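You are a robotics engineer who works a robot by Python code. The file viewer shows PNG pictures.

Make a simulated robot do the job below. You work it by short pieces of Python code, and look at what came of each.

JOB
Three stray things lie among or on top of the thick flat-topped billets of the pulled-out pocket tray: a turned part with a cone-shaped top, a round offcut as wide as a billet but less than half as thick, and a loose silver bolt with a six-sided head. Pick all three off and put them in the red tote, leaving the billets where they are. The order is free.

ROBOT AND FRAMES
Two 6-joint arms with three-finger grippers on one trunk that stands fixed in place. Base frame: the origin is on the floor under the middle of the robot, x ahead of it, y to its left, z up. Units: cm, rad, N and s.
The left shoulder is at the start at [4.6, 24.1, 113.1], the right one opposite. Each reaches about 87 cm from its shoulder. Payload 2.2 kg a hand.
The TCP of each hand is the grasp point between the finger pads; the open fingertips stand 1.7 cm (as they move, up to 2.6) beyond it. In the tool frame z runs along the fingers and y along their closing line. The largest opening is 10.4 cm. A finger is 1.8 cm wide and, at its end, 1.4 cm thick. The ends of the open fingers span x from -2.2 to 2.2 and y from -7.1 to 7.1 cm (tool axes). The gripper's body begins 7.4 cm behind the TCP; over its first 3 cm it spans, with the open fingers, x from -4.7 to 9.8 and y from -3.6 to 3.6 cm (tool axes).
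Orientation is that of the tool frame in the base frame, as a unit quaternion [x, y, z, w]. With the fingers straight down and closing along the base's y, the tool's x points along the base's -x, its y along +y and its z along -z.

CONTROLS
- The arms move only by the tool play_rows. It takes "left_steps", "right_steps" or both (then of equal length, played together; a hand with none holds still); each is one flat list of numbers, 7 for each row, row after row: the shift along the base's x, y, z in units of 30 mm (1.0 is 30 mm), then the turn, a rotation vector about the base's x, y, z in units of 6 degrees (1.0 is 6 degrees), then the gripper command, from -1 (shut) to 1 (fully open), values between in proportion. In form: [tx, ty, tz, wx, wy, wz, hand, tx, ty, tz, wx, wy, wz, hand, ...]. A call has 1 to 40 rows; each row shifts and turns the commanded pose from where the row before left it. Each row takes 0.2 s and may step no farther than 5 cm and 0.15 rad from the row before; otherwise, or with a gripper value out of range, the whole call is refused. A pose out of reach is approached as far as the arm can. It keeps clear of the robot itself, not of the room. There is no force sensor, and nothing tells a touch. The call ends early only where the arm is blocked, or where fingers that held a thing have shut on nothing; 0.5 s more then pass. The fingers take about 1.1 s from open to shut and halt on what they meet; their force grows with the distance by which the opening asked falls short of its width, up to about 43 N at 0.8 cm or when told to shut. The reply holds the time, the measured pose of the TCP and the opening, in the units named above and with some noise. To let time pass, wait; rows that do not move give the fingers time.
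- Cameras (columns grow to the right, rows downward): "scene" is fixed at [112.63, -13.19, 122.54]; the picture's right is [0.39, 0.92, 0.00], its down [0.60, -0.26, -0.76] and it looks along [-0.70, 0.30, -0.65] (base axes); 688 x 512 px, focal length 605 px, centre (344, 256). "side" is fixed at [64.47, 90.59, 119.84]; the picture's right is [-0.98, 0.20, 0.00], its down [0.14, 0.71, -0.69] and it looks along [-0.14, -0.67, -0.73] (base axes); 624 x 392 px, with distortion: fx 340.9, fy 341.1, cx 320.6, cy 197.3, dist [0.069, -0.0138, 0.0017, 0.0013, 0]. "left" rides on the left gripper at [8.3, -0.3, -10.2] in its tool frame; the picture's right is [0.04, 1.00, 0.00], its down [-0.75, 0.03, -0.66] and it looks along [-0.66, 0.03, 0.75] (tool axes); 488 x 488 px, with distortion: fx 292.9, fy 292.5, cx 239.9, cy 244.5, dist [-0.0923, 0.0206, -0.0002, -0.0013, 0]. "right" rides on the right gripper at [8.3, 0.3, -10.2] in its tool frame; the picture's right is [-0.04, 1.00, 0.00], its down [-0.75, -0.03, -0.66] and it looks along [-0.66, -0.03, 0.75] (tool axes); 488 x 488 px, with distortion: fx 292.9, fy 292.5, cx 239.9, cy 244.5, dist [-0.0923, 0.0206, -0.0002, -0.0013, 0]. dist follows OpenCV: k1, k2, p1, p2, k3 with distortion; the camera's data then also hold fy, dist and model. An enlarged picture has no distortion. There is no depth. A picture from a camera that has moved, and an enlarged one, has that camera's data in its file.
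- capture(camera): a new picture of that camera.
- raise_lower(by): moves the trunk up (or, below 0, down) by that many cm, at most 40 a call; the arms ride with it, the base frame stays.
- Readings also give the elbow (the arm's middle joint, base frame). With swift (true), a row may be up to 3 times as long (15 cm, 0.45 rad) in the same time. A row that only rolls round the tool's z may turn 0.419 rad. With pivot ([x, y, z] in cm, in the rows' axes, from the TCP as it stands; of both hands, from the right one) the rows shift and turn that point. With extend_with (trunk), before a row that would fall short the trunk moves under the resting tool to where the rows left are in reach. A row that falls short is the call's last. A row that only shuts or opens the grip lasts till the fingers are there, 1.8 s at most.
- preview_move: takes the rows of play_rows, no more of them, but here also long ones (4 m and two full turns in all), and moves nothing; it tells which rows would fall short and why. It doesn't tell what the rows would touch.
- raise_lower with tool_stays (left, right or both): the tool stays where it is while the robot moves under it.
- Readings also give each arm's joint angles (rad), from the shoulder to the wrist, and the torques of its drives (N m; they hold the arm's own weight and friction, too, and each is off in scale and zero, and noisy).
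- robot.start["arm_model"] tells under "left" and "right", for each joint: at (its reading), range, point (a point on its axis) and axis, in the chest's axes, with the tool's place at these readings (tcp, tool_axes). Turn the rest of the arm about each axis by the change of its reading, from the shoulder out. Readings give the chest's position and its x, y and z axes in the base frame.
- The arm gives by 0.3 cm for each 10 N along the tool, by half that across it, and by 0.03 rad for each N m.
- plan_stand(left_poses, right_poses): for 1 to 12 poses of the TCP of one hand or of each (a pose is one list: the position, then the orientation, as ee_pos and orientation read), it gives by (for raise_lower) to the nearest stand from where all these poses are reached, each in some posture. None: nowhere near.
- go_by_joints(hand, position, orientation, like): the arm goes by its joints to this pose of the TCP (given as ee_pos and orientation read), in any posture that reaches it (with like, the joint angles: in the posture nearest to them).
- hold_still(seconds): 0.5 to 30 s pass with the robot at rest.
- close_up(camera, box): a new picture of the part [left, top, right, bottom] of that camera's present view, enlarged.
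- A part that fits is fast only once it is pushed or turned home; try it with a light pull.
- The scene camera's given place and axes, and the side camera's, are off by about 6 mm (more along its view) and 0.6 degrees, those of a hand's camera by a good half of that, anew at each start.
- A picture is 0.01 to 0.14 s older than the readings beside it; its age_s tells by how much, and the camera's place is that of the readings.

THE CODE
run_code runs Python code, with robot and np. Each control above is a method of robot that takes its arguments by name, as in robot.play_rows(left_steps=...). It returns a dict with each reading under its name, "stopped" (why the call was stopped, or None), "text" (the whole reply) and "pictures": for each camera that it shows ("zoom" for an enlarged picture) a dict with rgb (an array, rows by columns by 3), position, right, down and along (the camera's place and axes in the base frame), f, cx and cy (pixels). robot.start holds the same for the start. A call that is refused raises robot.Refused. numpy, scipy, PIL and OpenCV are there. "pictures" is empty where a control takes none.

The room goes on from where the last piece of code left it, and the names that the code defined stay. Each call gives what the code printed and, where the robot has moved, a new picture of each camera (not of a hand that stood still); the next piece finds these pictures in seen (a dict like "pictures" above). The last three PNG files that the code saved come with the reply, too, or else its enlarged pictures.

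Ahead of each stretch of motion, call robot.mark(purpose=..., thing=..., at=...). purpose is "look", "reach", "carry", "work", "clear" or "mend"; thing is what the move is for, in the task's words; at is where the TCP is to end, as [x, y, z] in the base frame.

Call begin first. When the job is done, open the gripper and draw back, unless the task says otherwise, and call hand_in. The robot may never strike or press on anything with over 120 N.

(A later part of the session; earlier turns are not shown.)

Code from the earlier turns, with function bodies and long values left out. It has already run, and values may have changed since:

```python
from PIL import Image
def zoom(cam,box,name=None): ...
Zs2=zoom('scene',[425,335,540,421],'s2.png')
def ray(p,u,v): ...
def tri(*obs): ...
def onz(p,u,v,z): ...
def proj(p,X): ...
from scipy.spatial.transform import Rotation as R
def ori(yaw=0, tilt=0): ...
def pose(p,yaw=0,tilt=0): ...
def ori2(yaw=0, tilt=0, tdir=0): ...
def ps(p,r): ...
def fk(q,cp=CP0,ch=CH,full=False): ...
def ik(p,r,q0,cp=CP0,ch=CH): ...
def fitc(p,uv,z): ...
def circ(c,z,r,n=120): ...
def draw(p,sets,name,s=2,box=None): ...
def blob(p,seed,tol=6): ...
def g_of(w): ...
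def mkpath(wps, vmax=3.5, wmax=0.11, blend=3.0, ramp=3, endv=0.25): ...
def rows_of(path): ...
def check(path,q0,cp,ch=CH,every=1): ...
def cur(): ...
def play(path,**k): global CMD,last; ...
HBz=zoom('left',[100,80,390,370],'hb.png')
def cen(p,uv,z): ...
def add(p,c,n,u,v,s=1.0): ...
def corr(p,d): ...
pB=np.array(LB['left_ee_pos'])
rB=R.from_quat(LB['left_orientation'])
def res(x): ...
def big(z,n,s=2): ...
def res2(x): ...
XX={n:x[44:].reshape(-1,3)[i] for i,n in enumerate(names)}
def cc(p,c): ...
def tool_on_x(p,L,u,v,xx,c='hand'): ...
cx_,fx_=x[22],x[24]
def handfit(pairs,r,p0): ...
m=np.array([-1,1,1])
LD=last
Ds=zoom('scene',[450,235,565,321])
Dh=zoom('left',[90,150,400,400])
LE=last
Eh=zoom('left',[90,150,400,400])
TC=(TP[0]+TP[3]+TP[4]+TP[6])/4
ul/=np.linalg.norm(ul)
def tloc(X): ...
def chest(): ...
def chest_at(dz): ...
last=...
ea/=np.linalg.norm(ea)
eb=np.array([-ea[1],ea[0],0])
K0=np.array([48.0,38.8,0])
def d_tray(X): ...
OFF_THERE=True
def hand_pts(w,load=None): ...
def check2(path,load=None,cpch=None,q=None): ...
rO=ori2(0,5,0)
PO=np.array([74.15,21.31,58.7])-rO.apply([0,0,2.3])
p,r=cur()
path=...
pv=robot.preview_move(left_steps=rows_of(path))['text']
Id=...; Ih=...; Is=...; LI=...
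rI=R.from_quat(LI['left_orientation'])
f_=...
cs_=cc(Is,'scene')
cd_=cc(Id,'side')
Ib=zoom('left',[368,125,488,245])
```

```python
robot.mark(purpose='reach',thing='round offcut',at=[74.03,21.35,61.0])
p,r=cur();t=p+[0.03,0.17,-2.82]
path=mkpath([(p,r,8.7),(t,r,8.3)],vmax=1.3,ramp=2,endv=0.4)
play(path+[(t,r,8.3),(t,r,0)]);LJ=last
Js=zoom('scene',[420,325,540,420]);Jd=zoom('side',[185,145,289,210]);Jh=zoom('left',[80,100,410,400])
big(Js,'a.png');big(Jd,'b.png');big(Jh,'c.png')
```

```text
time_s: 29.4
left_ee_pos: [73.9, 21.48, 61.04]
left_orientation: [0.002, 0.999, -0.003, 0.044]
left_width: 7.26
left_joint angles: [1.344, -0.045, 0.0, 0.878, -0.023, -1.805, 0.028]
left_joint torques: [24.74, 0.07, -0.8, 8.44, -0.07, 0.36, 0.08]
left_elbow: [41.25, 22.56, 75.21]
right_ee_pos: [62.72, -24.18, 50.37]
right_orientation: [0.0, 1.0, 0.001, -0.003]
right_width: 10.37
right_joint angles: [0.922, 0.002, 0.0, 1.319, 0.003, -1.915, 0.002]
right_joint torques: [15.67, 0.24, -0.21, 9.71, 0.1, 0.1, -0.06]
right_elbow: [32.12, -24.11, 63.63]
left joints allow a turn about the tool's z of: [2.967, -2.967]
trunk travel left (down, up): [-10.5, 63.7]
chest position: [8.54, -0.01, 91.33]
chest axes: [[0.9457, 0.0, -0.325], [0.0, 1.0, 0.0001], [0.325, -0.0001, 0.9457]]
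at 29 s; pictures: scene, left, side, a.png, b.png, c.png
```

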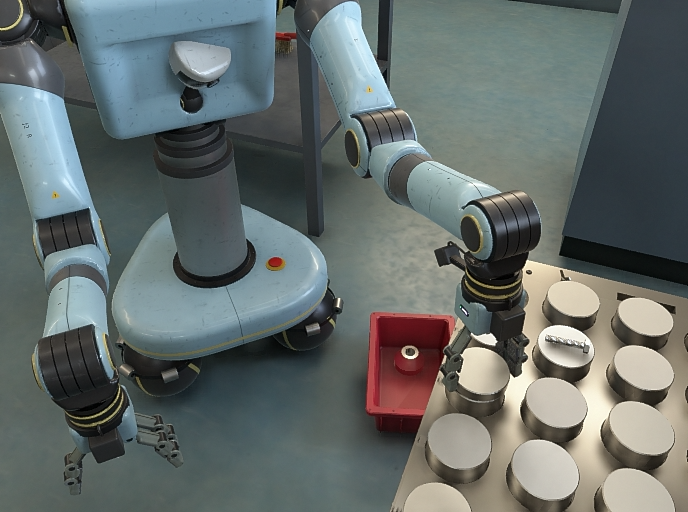

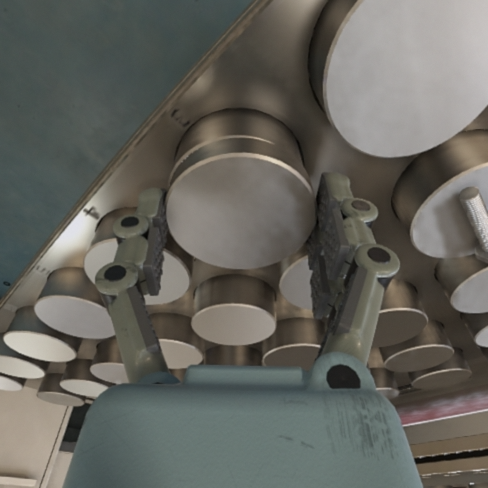

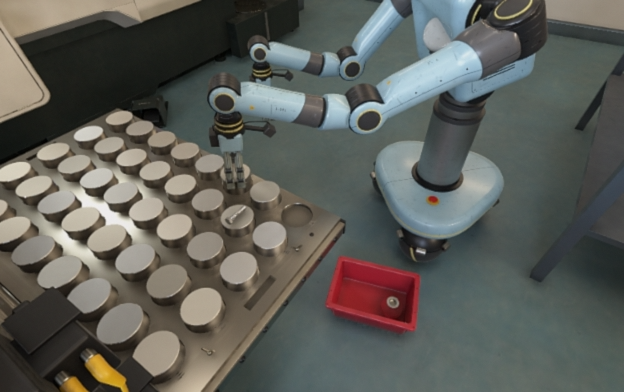

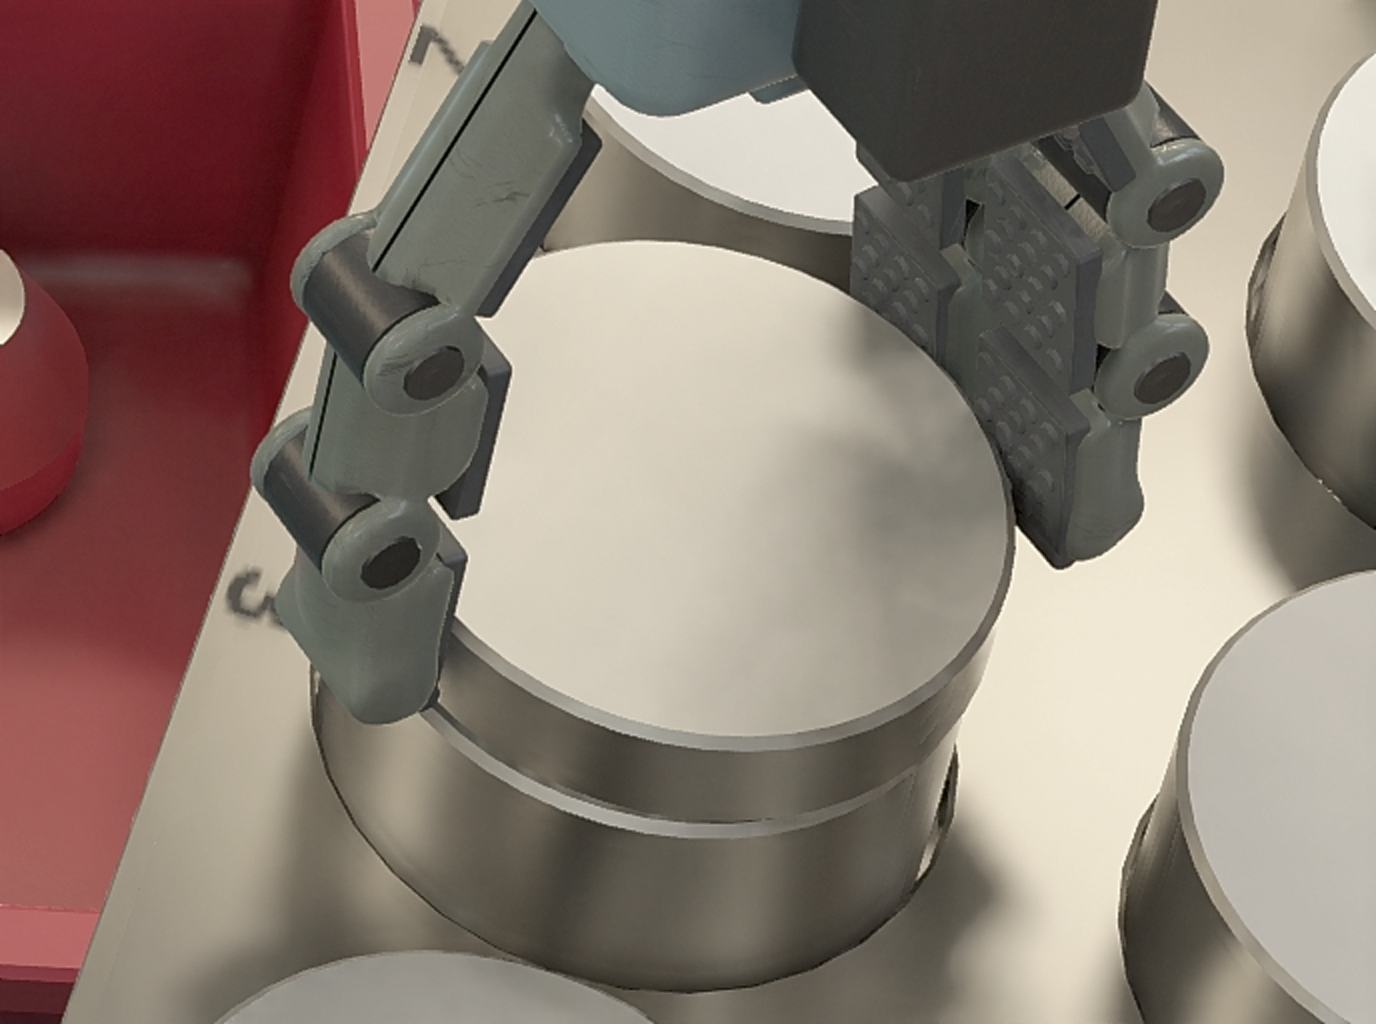

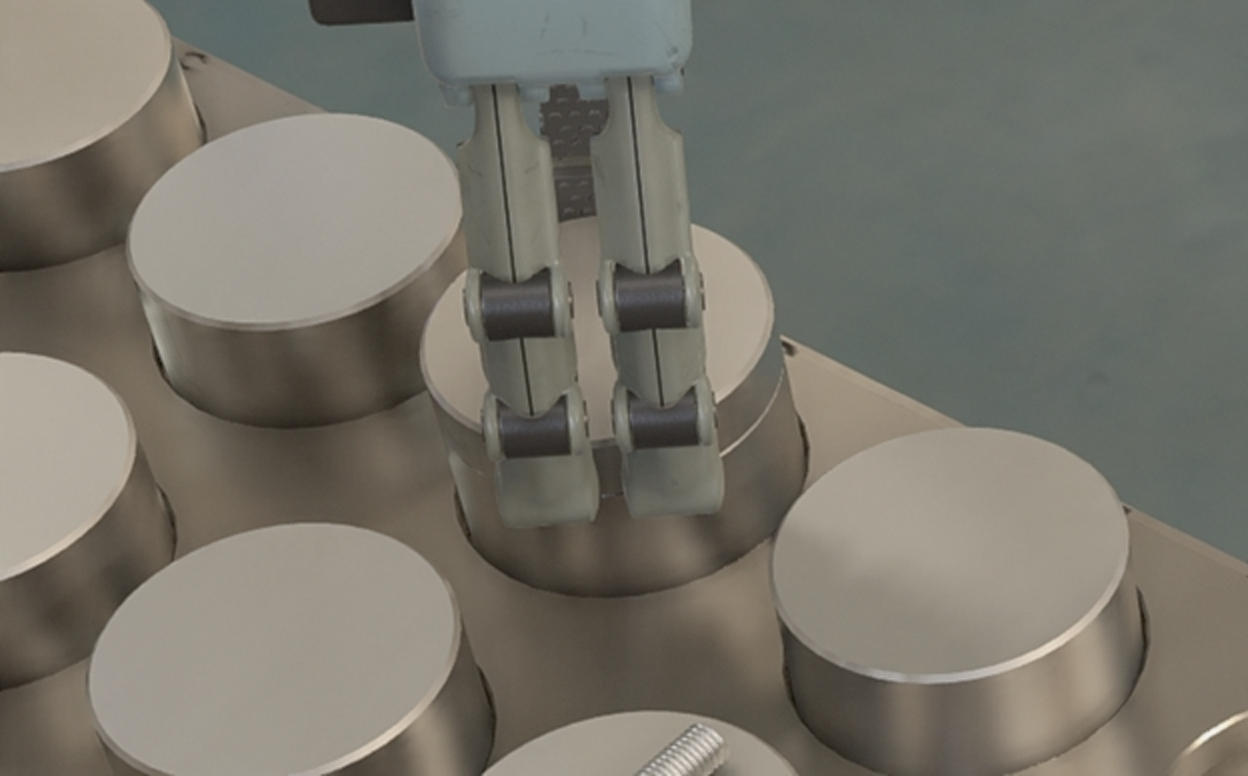

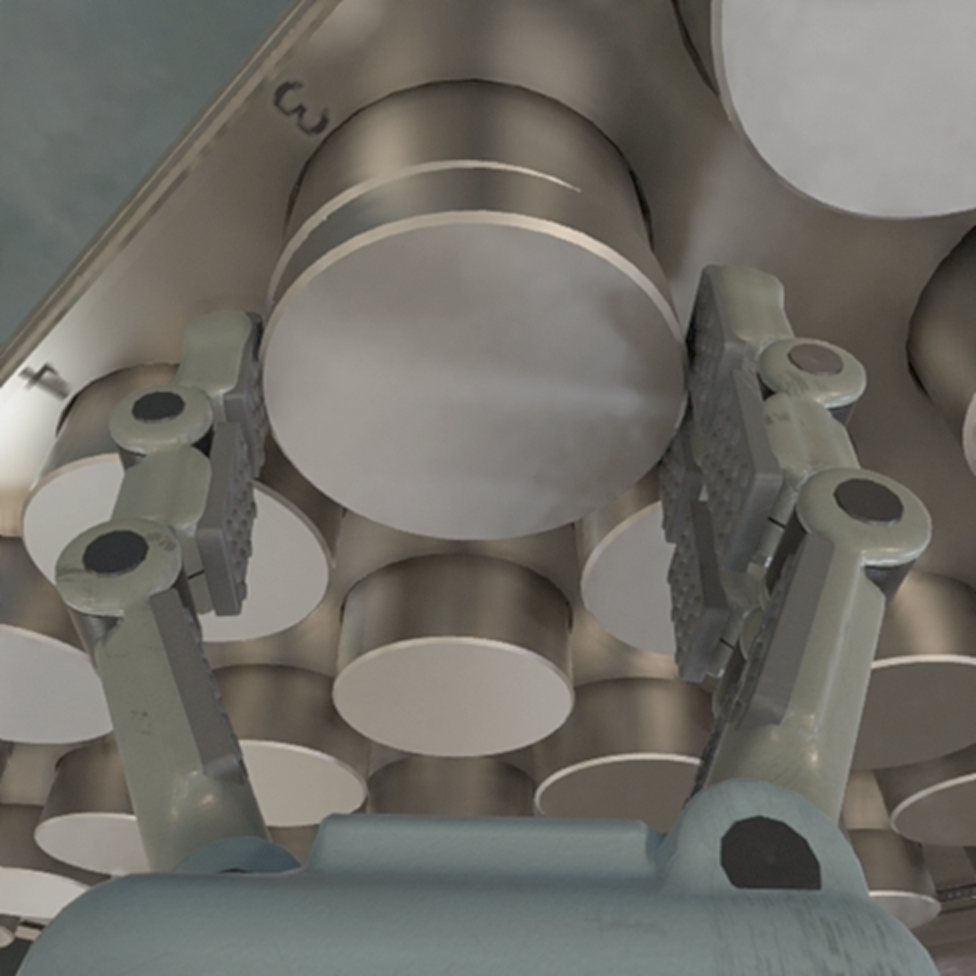

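```python
p,r=cur()
load=[tuple(r.inv().apply(X-p))+(0.0,) for X in circ([74.1,21.45],58.38,3.8,13)]
rP=ori2(-27,5,-27);PP=TC+7.0*ul;PP[2]=0.5+(61.04-58.38);print(PP)
A=TC+5.5*ul
path=mkpath([(p,r,0),(p+[0,0,4.0],r,0),([69,21.2,65.6],ori2(0,18,0),0),([62,21,65.3],ori2(0,29,0),0),([50,22,62.3],ori2(0,32,0),0),([38.5,26,46],ori2(-6,16,0),0),([A[0],A[1],23],rP,0)],vmax=3.2,blend=1.8,ramp=4,endv=0.2)
check2(path,load)
print(robot.preview_move(left_steps=rows_of(path))['text'])
for dz in (-30,-31,-32):print(dz,ik(PP,rP,[.5,.2,0,.8,.2,-.8,-.6],*chest_at(dz)))
```

```text
[41.53 32.72  3.16]
0 [73.9  21.48 61.04] [ 1.34 -0.04  0.    0.88 -0.02 -1.8   0.03] err 0.0 dq 0.0 elb [41. 23. 75.] clear 0.0 15.3
1 [73.89 21.48 61.64] [ 1.35 -0.04  0.    0.89 -0.02 -1.82  0.03] err 0.0 dq 0.01 elb [41. 23. 75.] clear 0.0 15.9
2 [73.82 21.48 62.81] [ 1.35 -0.04  0.    0.91 -0.02 -1.84  0.03] err 0.0 dq 0.03 elb [41. 23. 75.] clear 0.2 16.7
3 [73.46 21.45 64.23] [ 1.34 -0.05  0.    0.98 -0.02 -1.89  0.03] err 0.0 dq 0.07 elb [41. 23. 75.] clear 1.6 17.2
4 [72.18 21.38 65.14] [ 1.26 -0.05  0.    1.16 -0.04 -1.93  0.02] err 0.0 dq 0.18 elb [40. 22. 73.] clear 2.6 16.8
5 [69.87 21.26 65.46] [ 1.14 -0.07  0.    1.42 -0.06 -1.95  0.01] err 0.0 dq 0.25 elb [37. 22. 69.] clear 3.3 16.6
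6 [67.12 21.15 65.5 ] [ 1.01 -0.08  0.    1.64 -0.09 -1.95 -0.01] err 0.0 dq 0.22 elb [34. 21. 66.] clear 3.9 17.2
7 [64.06 21.07 65.37] [ 0.89 -0.1   0.    1.83 -0.11 -1.94 -0.03] err 0.0 dq 0.2 elb [31. 21. 63.] clear 3.8 18.2
8 [60.99 21.12 64.98] [ 0.78 -0.12  0.    1.99 -0.13 -1.93 -0.05] err 0.0 dq 0.16 elb [28. 20. 61.] clear 4.0 19.4
9 [57.98 21.34 64.29] [ 0.69 -0.13  0.    2.11 -0.14 -1.94 -0.07] err 0.0 dq 0.12 elb [25. 20. 60.] clear 4.8 20.5
10 [54.98 21.59 63.54] [ 0.6  -0.14  0.    2.22 -0.15 -1.94 -0.09] err 0.0 dq 0.11 elb [22. 19. 59.] clear 5.3 21.6
11 [52.02 21.85 62.73] [ 0.5  -0.15  0.    2.31 -0.15 -1.93 -0.11] err 0.0 dq 0.1 elb [19. 19. 58.] clear 6.3 22.8
12 [49.52 22.25 61.27] [ 0.41 -0.13  0.    2.37 -0.13 -1.91 -0.11] err 0.0 dq 0.09 elb [16. 19. 57.] clear 6.6 23.2
13 [47.64 22.82 58.95] [ 0.34 -0.09  0.    2.39 -0.08 -1.89 -0.09] err 0.0 dq 0.08 elb [14. 21. 57.] clear 6.0 22.5
14 [45.88 23.43 56.47] [ 0.26 -0.04  0.    2.38 -0.04 -1.85 -0.07] err 0.0 dq 0.07 elb [11. 23. 56.] clear 6.3 21.5
15 [44.13 24.04 53.98] [ 0.19  0.    0.    2.37  0.01 -1.82 -0.05] err 0.0 dq 0.07 elb [ 9. 24. 56.] clear 7.1 20.2
16 [42.37 24.65 51.49] [ 0.13  0.04  0.    2.35  0.04 -1.77 -0.04] err 0.0 dq 0.07 elb [ 6. 26. 57.] clear 7.9 18.9
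17 [40.62 25.27 49.  ] [ 0.07  0.08  0.    2.33  0.07 -1.73 -0.03] err 0.0 dq 0.06 elb [ 4. 27. 57.] clear 8.7 17.8
18 [39.14 25.92 46.44] [ 0.02  0.12  0.    2.28  0.1  -1.68 -0.03] err 0.0 dq 0.05 elb [ 3. 28. 57.] clear 9.4 16.6
19 [38.72 26.76 43.64] [-0.    0.16  0.    2.21  0.14 -1.61 -0.05] err 0.0 dq 0.08 elb [ 2. 30. 58.] clear 9.5 14.8
20 [38.89 27.7  40.7 ] [ 0.    0.19  0.    2.11  0.18 -1.54 -0.09] err 0.0 dq 0.1 elb [ 2. 31. 58.] clear 9.1 12.6
21 [39.11 28.65 37.75] [ 0.02  0.21  0.    2.01  0.21 -1.47 -0.15] err 0.0 dq 0.11 elb [ 3. 31. 58.] clear 9.4 10.7
22 [39.32 29.6  34.8 ] [ 0.04  0.23  0.    1.89  0.23 -1.41 -0.21] err 0.0 dq 0.11 elb [ 4. 32. 58.] clear 9.2 9.2
23 [39.54 30.55 31.85] [ 0.07  0.23  0.    1.77  0.25 -1.35 -0.29] err 0.0 dq 0.12 elb [ 5. 32. 58.] clear 8.0 8.0
24 [39.76 31.5  28.9 ] [ 0.11  0.24  0.    1.65  0.27 -1.29 -0.37] err 0.0 dq 0.13 elb [ 6. 32. 57.] clear 6.8 6.8
25 [39.93 32.26 26.54] [ 0.15  0.24  0.    1.53  0.28 -1.24 -0.44] err 0.0 dq 0.11 elb [ 7. 32. 57.] clear 5.8 5.9
26 [40.06 32.83 24.77] [ 0.18  0.23  0.    1.44  0.29 -1.21 -0.49] err 0.0 dq 0.09 elb [ 8. 32. 57.] clear 5.2 5.2
27 [40.15 33.21 23.59] [ 0.2   0.23  0.    1.38  0.29 -1.18 -0.52] err 0.0 dq 0.06 elb [ 9. 32. 57.] clear 4.8 4.8
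28 [40.19 33.4  23.  ] [ 0.22  0.23  0.    1.35  0.29 -1.17 -0.54] err 0.0 dq 0.03 elb [10. 32. 57.] clear 4.7 4.7
every row is in reach
-30 (array([ 0.58,  0.15,  0.  ,  0.63,  0.3 , -0.7 , -0.71]), np.float64(1.059407959662088e-11))
-31 (array([ 0.53,  0.16,  0.  ,  0.76,  0.29, -0.77, -0.68]), np.float64(2.3497414219600826e-14))
-32 (array([ 0.5 ,  0.17,  0.  ,  0.86,  0.28, -0.82, -0.65]), np.float64(3.6142258048058805e-13))
at 29 s; pictures: scene, side
```

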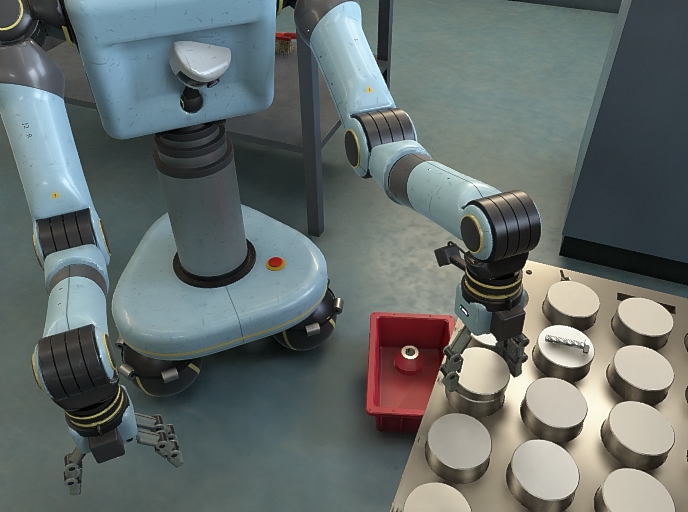

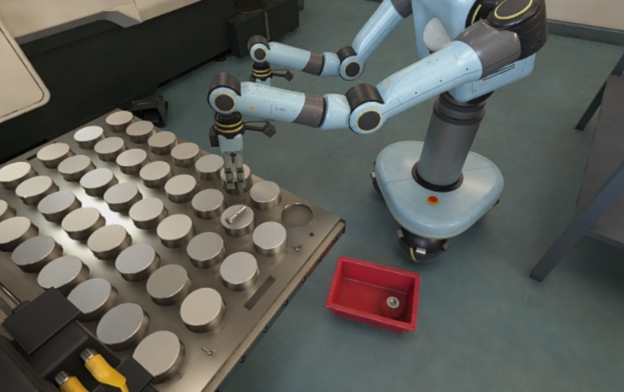

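```python
robot.mark(purpose='carry',thing='round offcut',at=[float(v) for v in PP])
play(path);OFF_THERE=False
if last['stopped'] is None and last['left_width']>7:
    last=robot.raise_lower(by=-10);print(last['text'])
LK=last
Ks=zoom('scene',[350,300,520,430]);Kh=zoom('left',[80,100,410,400]);big(Ks,'a.png');big(Kh,'c.png')
```

```text
time_s: 31.4
left_ee_pos: [63.2, 21.25, 65.23]
left_orientation: [0.001, 0.973, 0.0, 0.233]
left_width: 0.0
left_joint angles: [0.859, -0.108, 0.0, 1.881, -0.117, -1.937, -0.038]
left_joint torques: [18.07, -0.33, -1.2, 7.93, -0.02, 0.89, 0.1]
left_elbow: [30.17, 20.5, 62.61]
right_ee_pos: [62.73, -24.19, 50.38]
right_orientation: [0.0, 1.0, 0.001, -0.003]
right_width: 10.37
right_joint angles: [0.923, 0.002, 0.0, 1.319, 0.003, -1.915, 0.002]
right_joint torques: [15.43, 0.17, 0.11, 9.46, 0.13, 0.08, -0.07]
right_elbow: [32.12, -24.11, 63.63]
left joints allow a turn about the tool's z of: [2.967, -2.967]
trunk travel left (down, up): [-10.5, 63.7]
chest position: [8.55, -0.01, 91.33]
chest axes: [[0.9457, 0.0001, -0.3251], [0.0, 1.0, 0.0001], [0.3251, 0.0, 0.9457]]
stopped in row 8 (left hand): the held thing left the tool; the commanded pose is now the measured one
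at 31 s; pictures: scene, left, side, a.png, c.png
```

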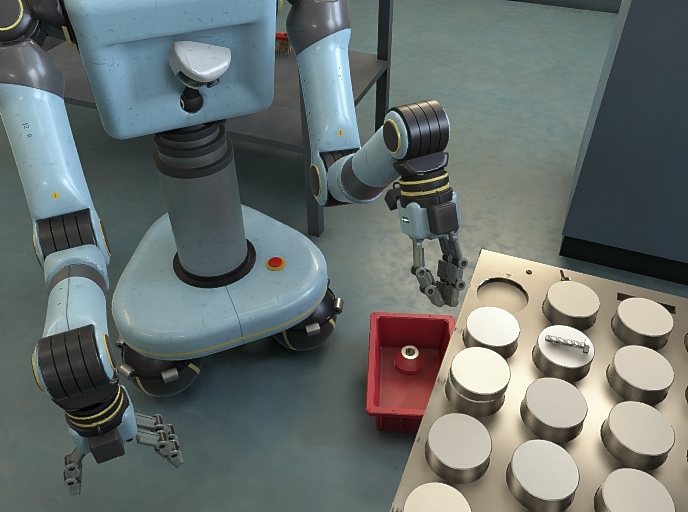

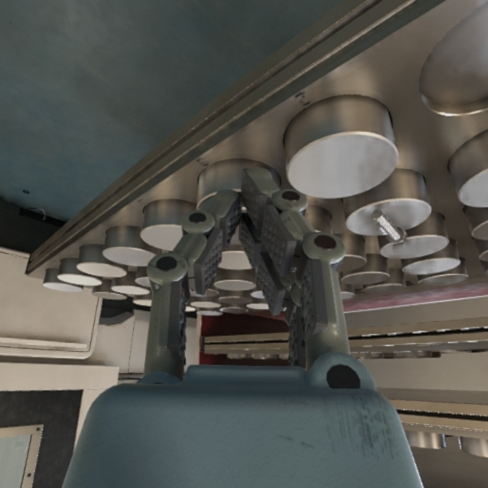

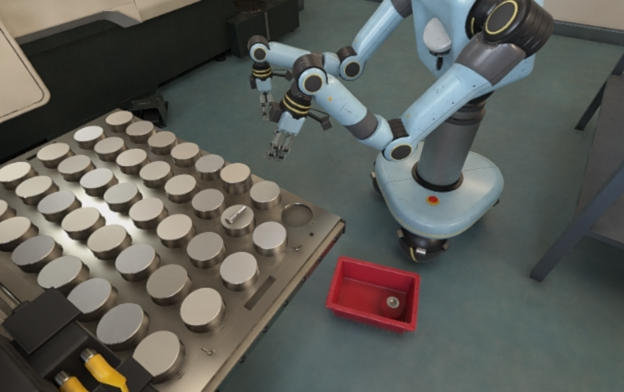

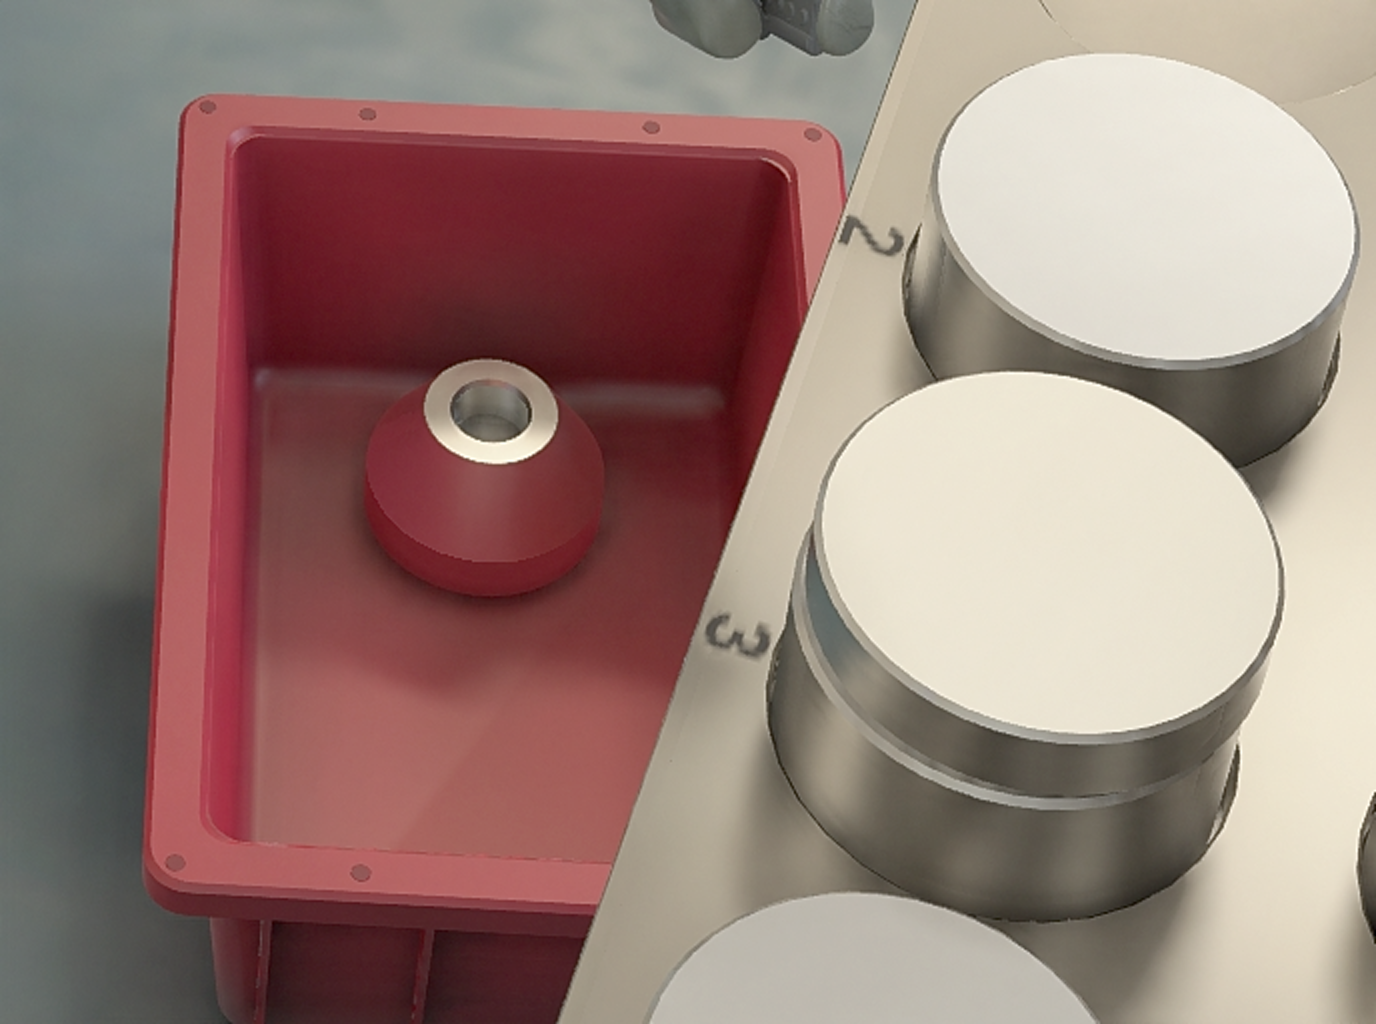

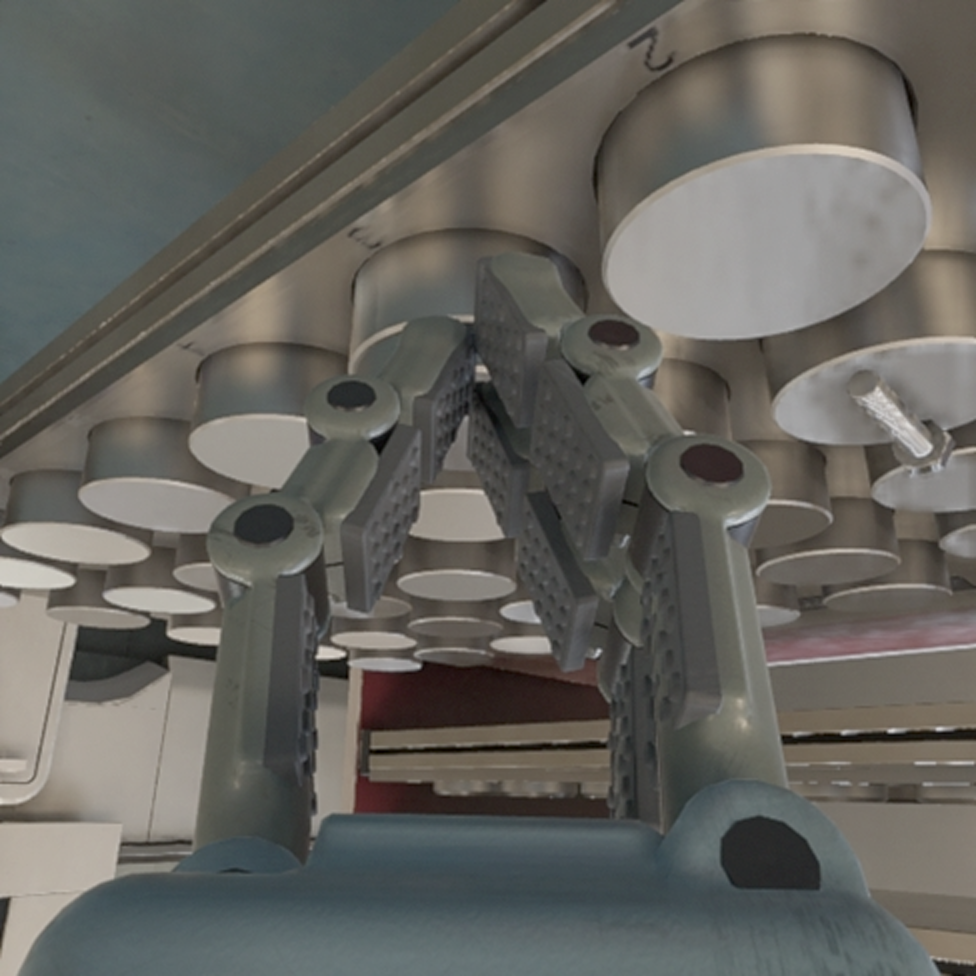

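```python
OFF_THERE=True
M2=zoom('scene',[425,335,540,421]);Md=zoom('side',[185,145,289,210])
print('before',fitc(cc(Zs2,'scene'),blob(Zs2,(327,214),22),59.9))
print('now',fitc(cc(M2,'scene'),blob(M2,(327,214),22),59.9))
print('gripped',fitc(cc(Js,'scene'),np.array([(640,240),(1006,520),(745,736),(455,618),(530,255),(850,295)])/2,59.9))
for nm,pic,L,pp in (('grip off',Jh,LJ,[(157,405,cx_),(115,551,cx_),(259,316,.9),(243,397,.9),(815,358,cx_+fx_),(866,499,cx_+fx_),(703,267,.9+fx_),(724,343,.9+fx_)]),
   ('grip cone',Eh,LE,[(138,319,cx_),(92,475,cx_),(248,223,.9),(230,306,.9),(835,267,cx_+fx_),(891,418,cx_+fx_),(717,171,.9+fx_),(739,251,.9+fx_)]),
   ('shut',Kh,LK,[(351,396,cx_),(264,524,cx_),(474,326,.9),(431,402,.9),(613,333,cx_+fx_),(711,463,cx_+fx_),(478,261,.9+fx_),(528,334,.9+fx_)])):
    print(nm);print(np.array([tool_on_x(pic,L,u/2,v/2,xx) for u,v,xx in pp]))
Image.fromarray(np.hstack([Zs2['rgb'],M2['rgb']])).save('a.png');big(Md,'b.png')
```

```text
before (array([74.14, 21.3 ]), np.float64(3.6888855522168837), np.float64(0.02313751850065149))
now (array([74.12, 21.53]), np.float64(3.6875080961265474), np.float64(0.025738821432425674))
gripped (array([74.09, 21.45]), np.float64(3.732017096890862), np.float64(0.023607280951842835))
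grip off
[[ 1.04 -4.8  -0.94]
 [ 1.04 -4.46 -3.95]
 [ 0.9  -3.84  1.97]
 [ 0.9  -3.62 -0.48]
 [ 2.36  4.84 -1.02]
 [ 2.36  4.49 -3.99]
 [ 2.23  3.88  1.93]
 [ 2.23  3.68 -0.49]]
grip cone
[[ 1.04 -4.59 -0.95]
 [ 1.04 -4.27 -3.94]
 [ 0.9  -3.62  1.98]
 [ 0.9  -3.44 -0.38]
 [ 2.36  4.91 -1.02]
 [ 2.36  4.58 -3.98]
 [ 2.23  3.98  1.89]
 [ 2.23  3.77 -0.48]]
shut
[[ 1.04 -2.13 -0.4 ]
 [ 1.04 -2.95 -3.28]
 [ 0.9  -0.18  2.04]
 [ 0.9  -0.87 -0.31]
 [ 2.36  1.8  -0.43]
 [ 2.36  2.61 -3.33]
 [ 2.23 -0.17  1.95]
 [ 2.23  0.56 -0.32]]
at 31 s; pictures: a.png, b.png
```

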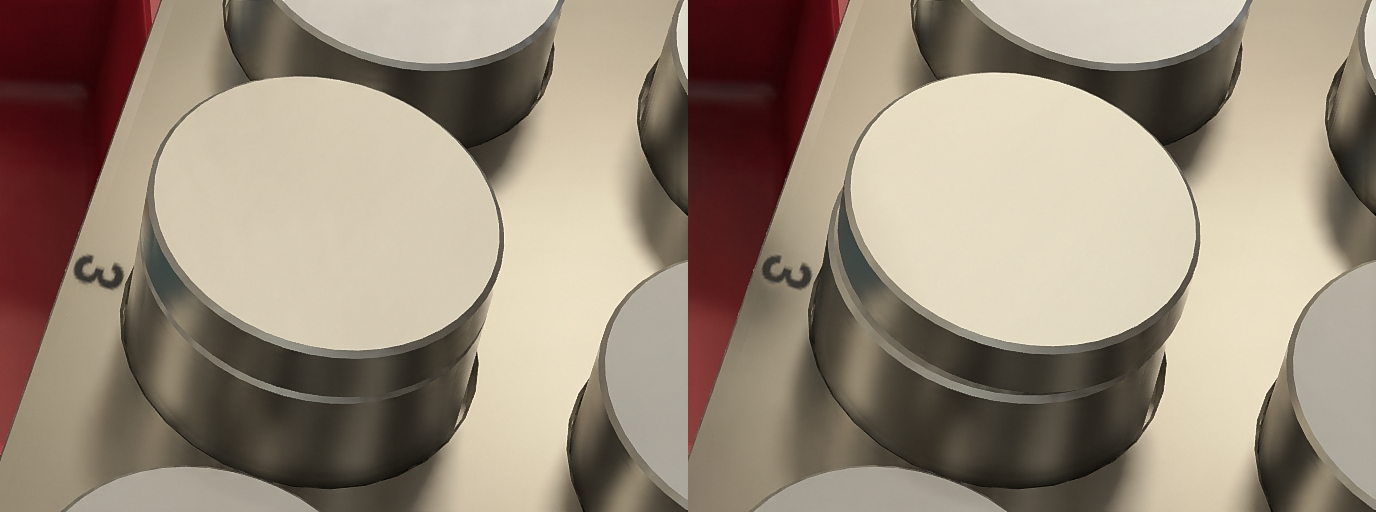

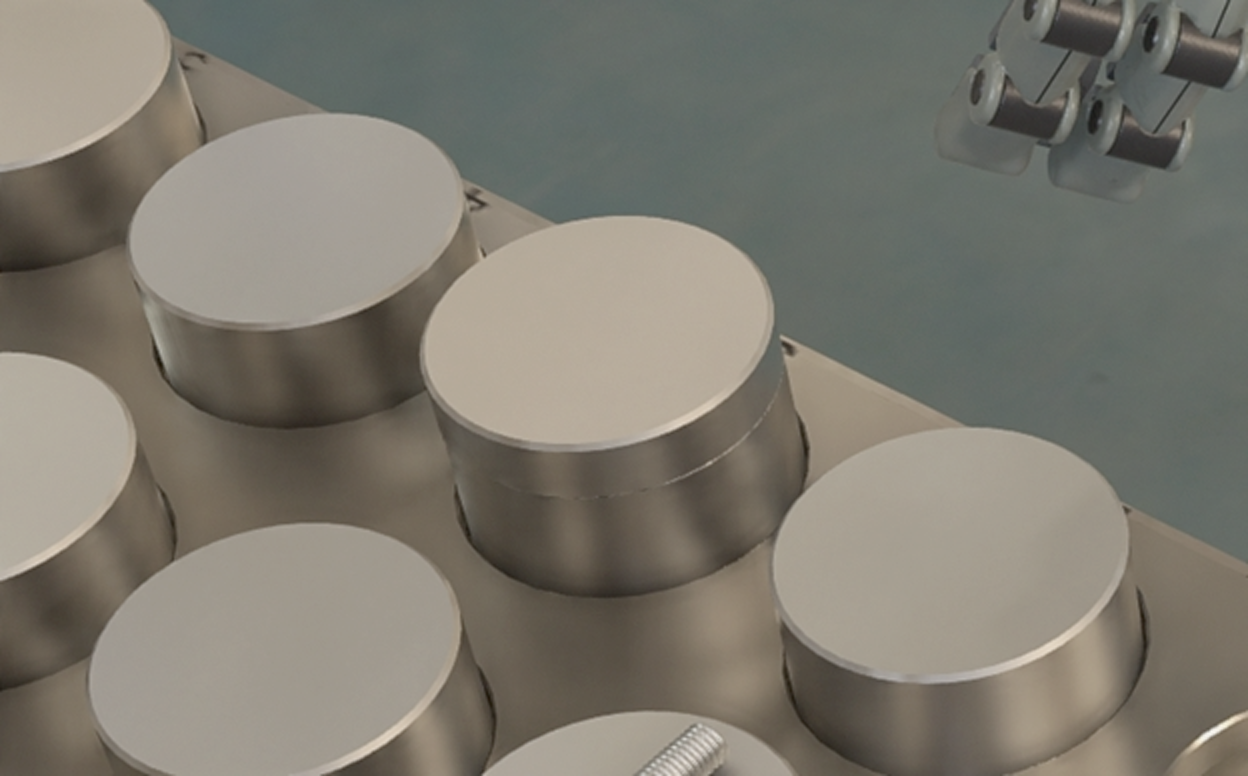

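```python
hb=cc(HBz,'hand')
MT={'position':rB.inv().apply(hb['position']-pB),**{k:rB.inv().apply(hb[k]) for k in ('right','down','along')}}
print(MT)
def intool(p): return {**p,**MT}
def tx(p,u,v,xx):
    o,d=ray(intool(p),u,v);return o+d*(xx-o[0])/d[0]
FF={}
for nm,pic,pp in (('grip off',Jh,[(157,405,cx_),(115,551,cx_),(815,358,cx_+fx_),(866,499,cx_+fx_),(703,267,.9+fx_),(259,316,.9)]),
   ('grip cone',Dh,[(138,319,cx_),(92,475,cx_),(835,267,cx_+fx_),(891,418,cx_+fx_),(717,171,.9+fx_),(248,223,.9)]),
   ('8.74',Ih,[(105,416,cx_),(75,566,cx_),(869,372,cx_+fx_),(910,517,cx_+fx_),(766,275,.9+fx_)]),
   ('shut',Kh,[(351,396,cx_),(264,524,cx_),(613,333,cx_+fx_),(711,463,cx_+fx_),(478,261,.9+fx_),(474,326,.9),(515,253,.8+fx_),(440,317,.8)])):
    FF[nm]=np.array([tx(pic,u/2,v/2,xx) for u,v,xx in pp]);print(nm);print(FF[nm])
f_=FF['grip off'];cs_=cc(Js,'scene');cd_=cc(Jd,'side');rJ=R.from_quat(LJ['left_orientation'])
t,e=handfit([(cs_,f_[0]*m,390/2,562/2),(cs_,f_[1]*m,433/2,372/2),(cs_,f_[2]*m,1163/2,378/2),(cs_,f_[3]*m,1176/2,205/2),(cs_,f_[4]*m,1058/2,568/2),
 (cd_,f_[3]*m,465/2,307/2),(cd_,f_[3],704/2,293/2),(cd_,f_[2]*m,484/2,426/2),(cd_,f_[2],717/2,412/2)],rJ,LJ['left_ee_pos']);print(t,e,'tips',t+rJ.apply(f_[4]),t+rJ.apply(f_[4]*m))
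f_=FF['grip cone'];cs_=cc(Ds,'scene');rD=R.from_quat(LD['left_orientation'])
t,e=handfit([(cs_,f_[0]*m,381/2,677/2),(cs_,f_[1]*m,437/2,497/2),(cs_,f_[2]*m,1100/2,566/2),(cs_,f_[3]*m,1127/2,399/2),(cs_,f_[4]*m,988/2,742/2)],rD,LD['left_ee_pos']);print(t,e)
```

```text
{'position': array([  8.74,  -0.41, -10.8 ]), 'right': array([0.04, 1.  , 0.  ]), 'down': array([-0.75,  0.04, -0.66]), 'along': array([-0.66,  0.03,  0.75])}
grip off
[[ 1.04 -4.9  -0.72]
 [ 1.04 -4.55 -3.75]
 [ 2.36  4.84 -0.75]
 [ 2.36  4.5  -3.75]
 [ 2.23  3.87  2.23]
 [ 0.9  -3.94  2.22]]
grip cone
[[ 1.04 -4.86 -0.72]
 [ 1.04 -4.52 -3.75]
 [ 2.36  4.82 -0.7 ]
 [ 2.36  4.49 -3.73]
 [ 2.23  3.85  2.25]
 [ 0.9  -3.88  2.25]]
8.74
[[ 1.04 -5.58 -1.04]
 [ 1.04 -4.94 -4.02]
 [ 2.36  5.52 -1.06]
 [ 2.36  4.91 -4.04]
 [ 2.23  4.92  2.03]]
shut
[[ 1.04 -1.99 -0.3 ]
 [ 1.04 -2.8  -3.19]
 [ 2.36  1.95 -0.28]
 [ 2.36  2.78 -3.2 ]
 [ 2.23 -0.04  2.1 ]
 [ 0.9  -0.04  2.18]
 [ 2.13  0.62  2.66]
 [ 0.8  -0.67  2.61]]
[73.96 21.47 60.94] [ 0.22  0.97  1.21 -0.56  0.86  0.27 -0.38  0.29 -0.7   0.21  1.15 -0.44  0.97 -0.82  0.08  0.06  0.13 -0.81] tips [71.95 25.33 58.5 ] [76.39 25.32 58.89]
[60.22 35.27 57.83] [-0.34 -0.13  0.55 -0.75  0.62  0.92  0.37  0.18 -1.24 -0.21]
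at 31 s; pictures: none, as the robot has not moved
```

```python
robot.mark(purpose='mend',thing='round offcut',at=[74.0,21.4,60.85])
p,r=cur()
path=mkpath([(p,r,8.7),([69,21.35,64.8],ori2(0,16,0),8.7),([74.02,21.4,63.8],rO,8.7),([74.02,21.4,60.87],rO,8.7)],vmax=2.0,wmax=0.08,blend=0.9,ramp=2,endv=0.35)
for a in path: print(a[0])
play(path);LL=last
Ls=zoom('scene',[420,325,540,420]);Ld=zoom('side',[185,145,289,210]);Lh=zoom('left',[80,100,410,400])
big(Ls,'a.png');big(Ld,'b.png');big(Lh,'c.png')
```

```text
[63.2  21.25 65.23]
[63.89 21.26 65.18]
[65.21 21.28 65.08]
[67.17 21.32 64.93]
[69.13 21.35 64.74]
[71.06 21.37 64.39]
[72.93 21.39 63.96]
[73.95 21.4  62.83]
[74.02 21.4  61.56]
[74.02 21.4  60.87]
time_s: 33.8
left_ee_pos: [74.19, 21.36, 60.73]
left_orientation: [0.0, 0.999, 0.001, 0.043]
left_width: 8.72
left_joint angles: [1.353, -0.051, 0.0, 0.855, -0.033, -1.791, 0.033]
left_joint torques: [25.13, 0.67, -1.13, 9.41, -0.04, 0.2, 0.08]
left_elbow: [40.98, 22.44, 75.64]
right_ee_pos: [62.73, -24.18, 50.38]
right_orientation: [0.0, 1.0, 0.001, -0.003]
right_width: 10.37
right_joint angles: [0.922, 0.002, 0.0, 1.319, 0.003, -1.915, 0.002]
right_joint torques: [16.51, 1.02, -0.02, 9.57, 0.11, 0.02, -0.11]
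right_elbow: [32.12, -24.11, 63.63]
left joints allow a turn about the tool's z of: [2.967, -2.967]
trunk travel left (down, up): [-10.5, 63.7]
chest position: [8.56, -0.0, 91.33]
chest axes: [[0.9457, 0.0, -0.3252], [0.0, 1.0, 0.0], [0.3252, 0.0, 0.9457]]
at 34 s; pictures: scene, left, side, a.png, b.png, c.png
```

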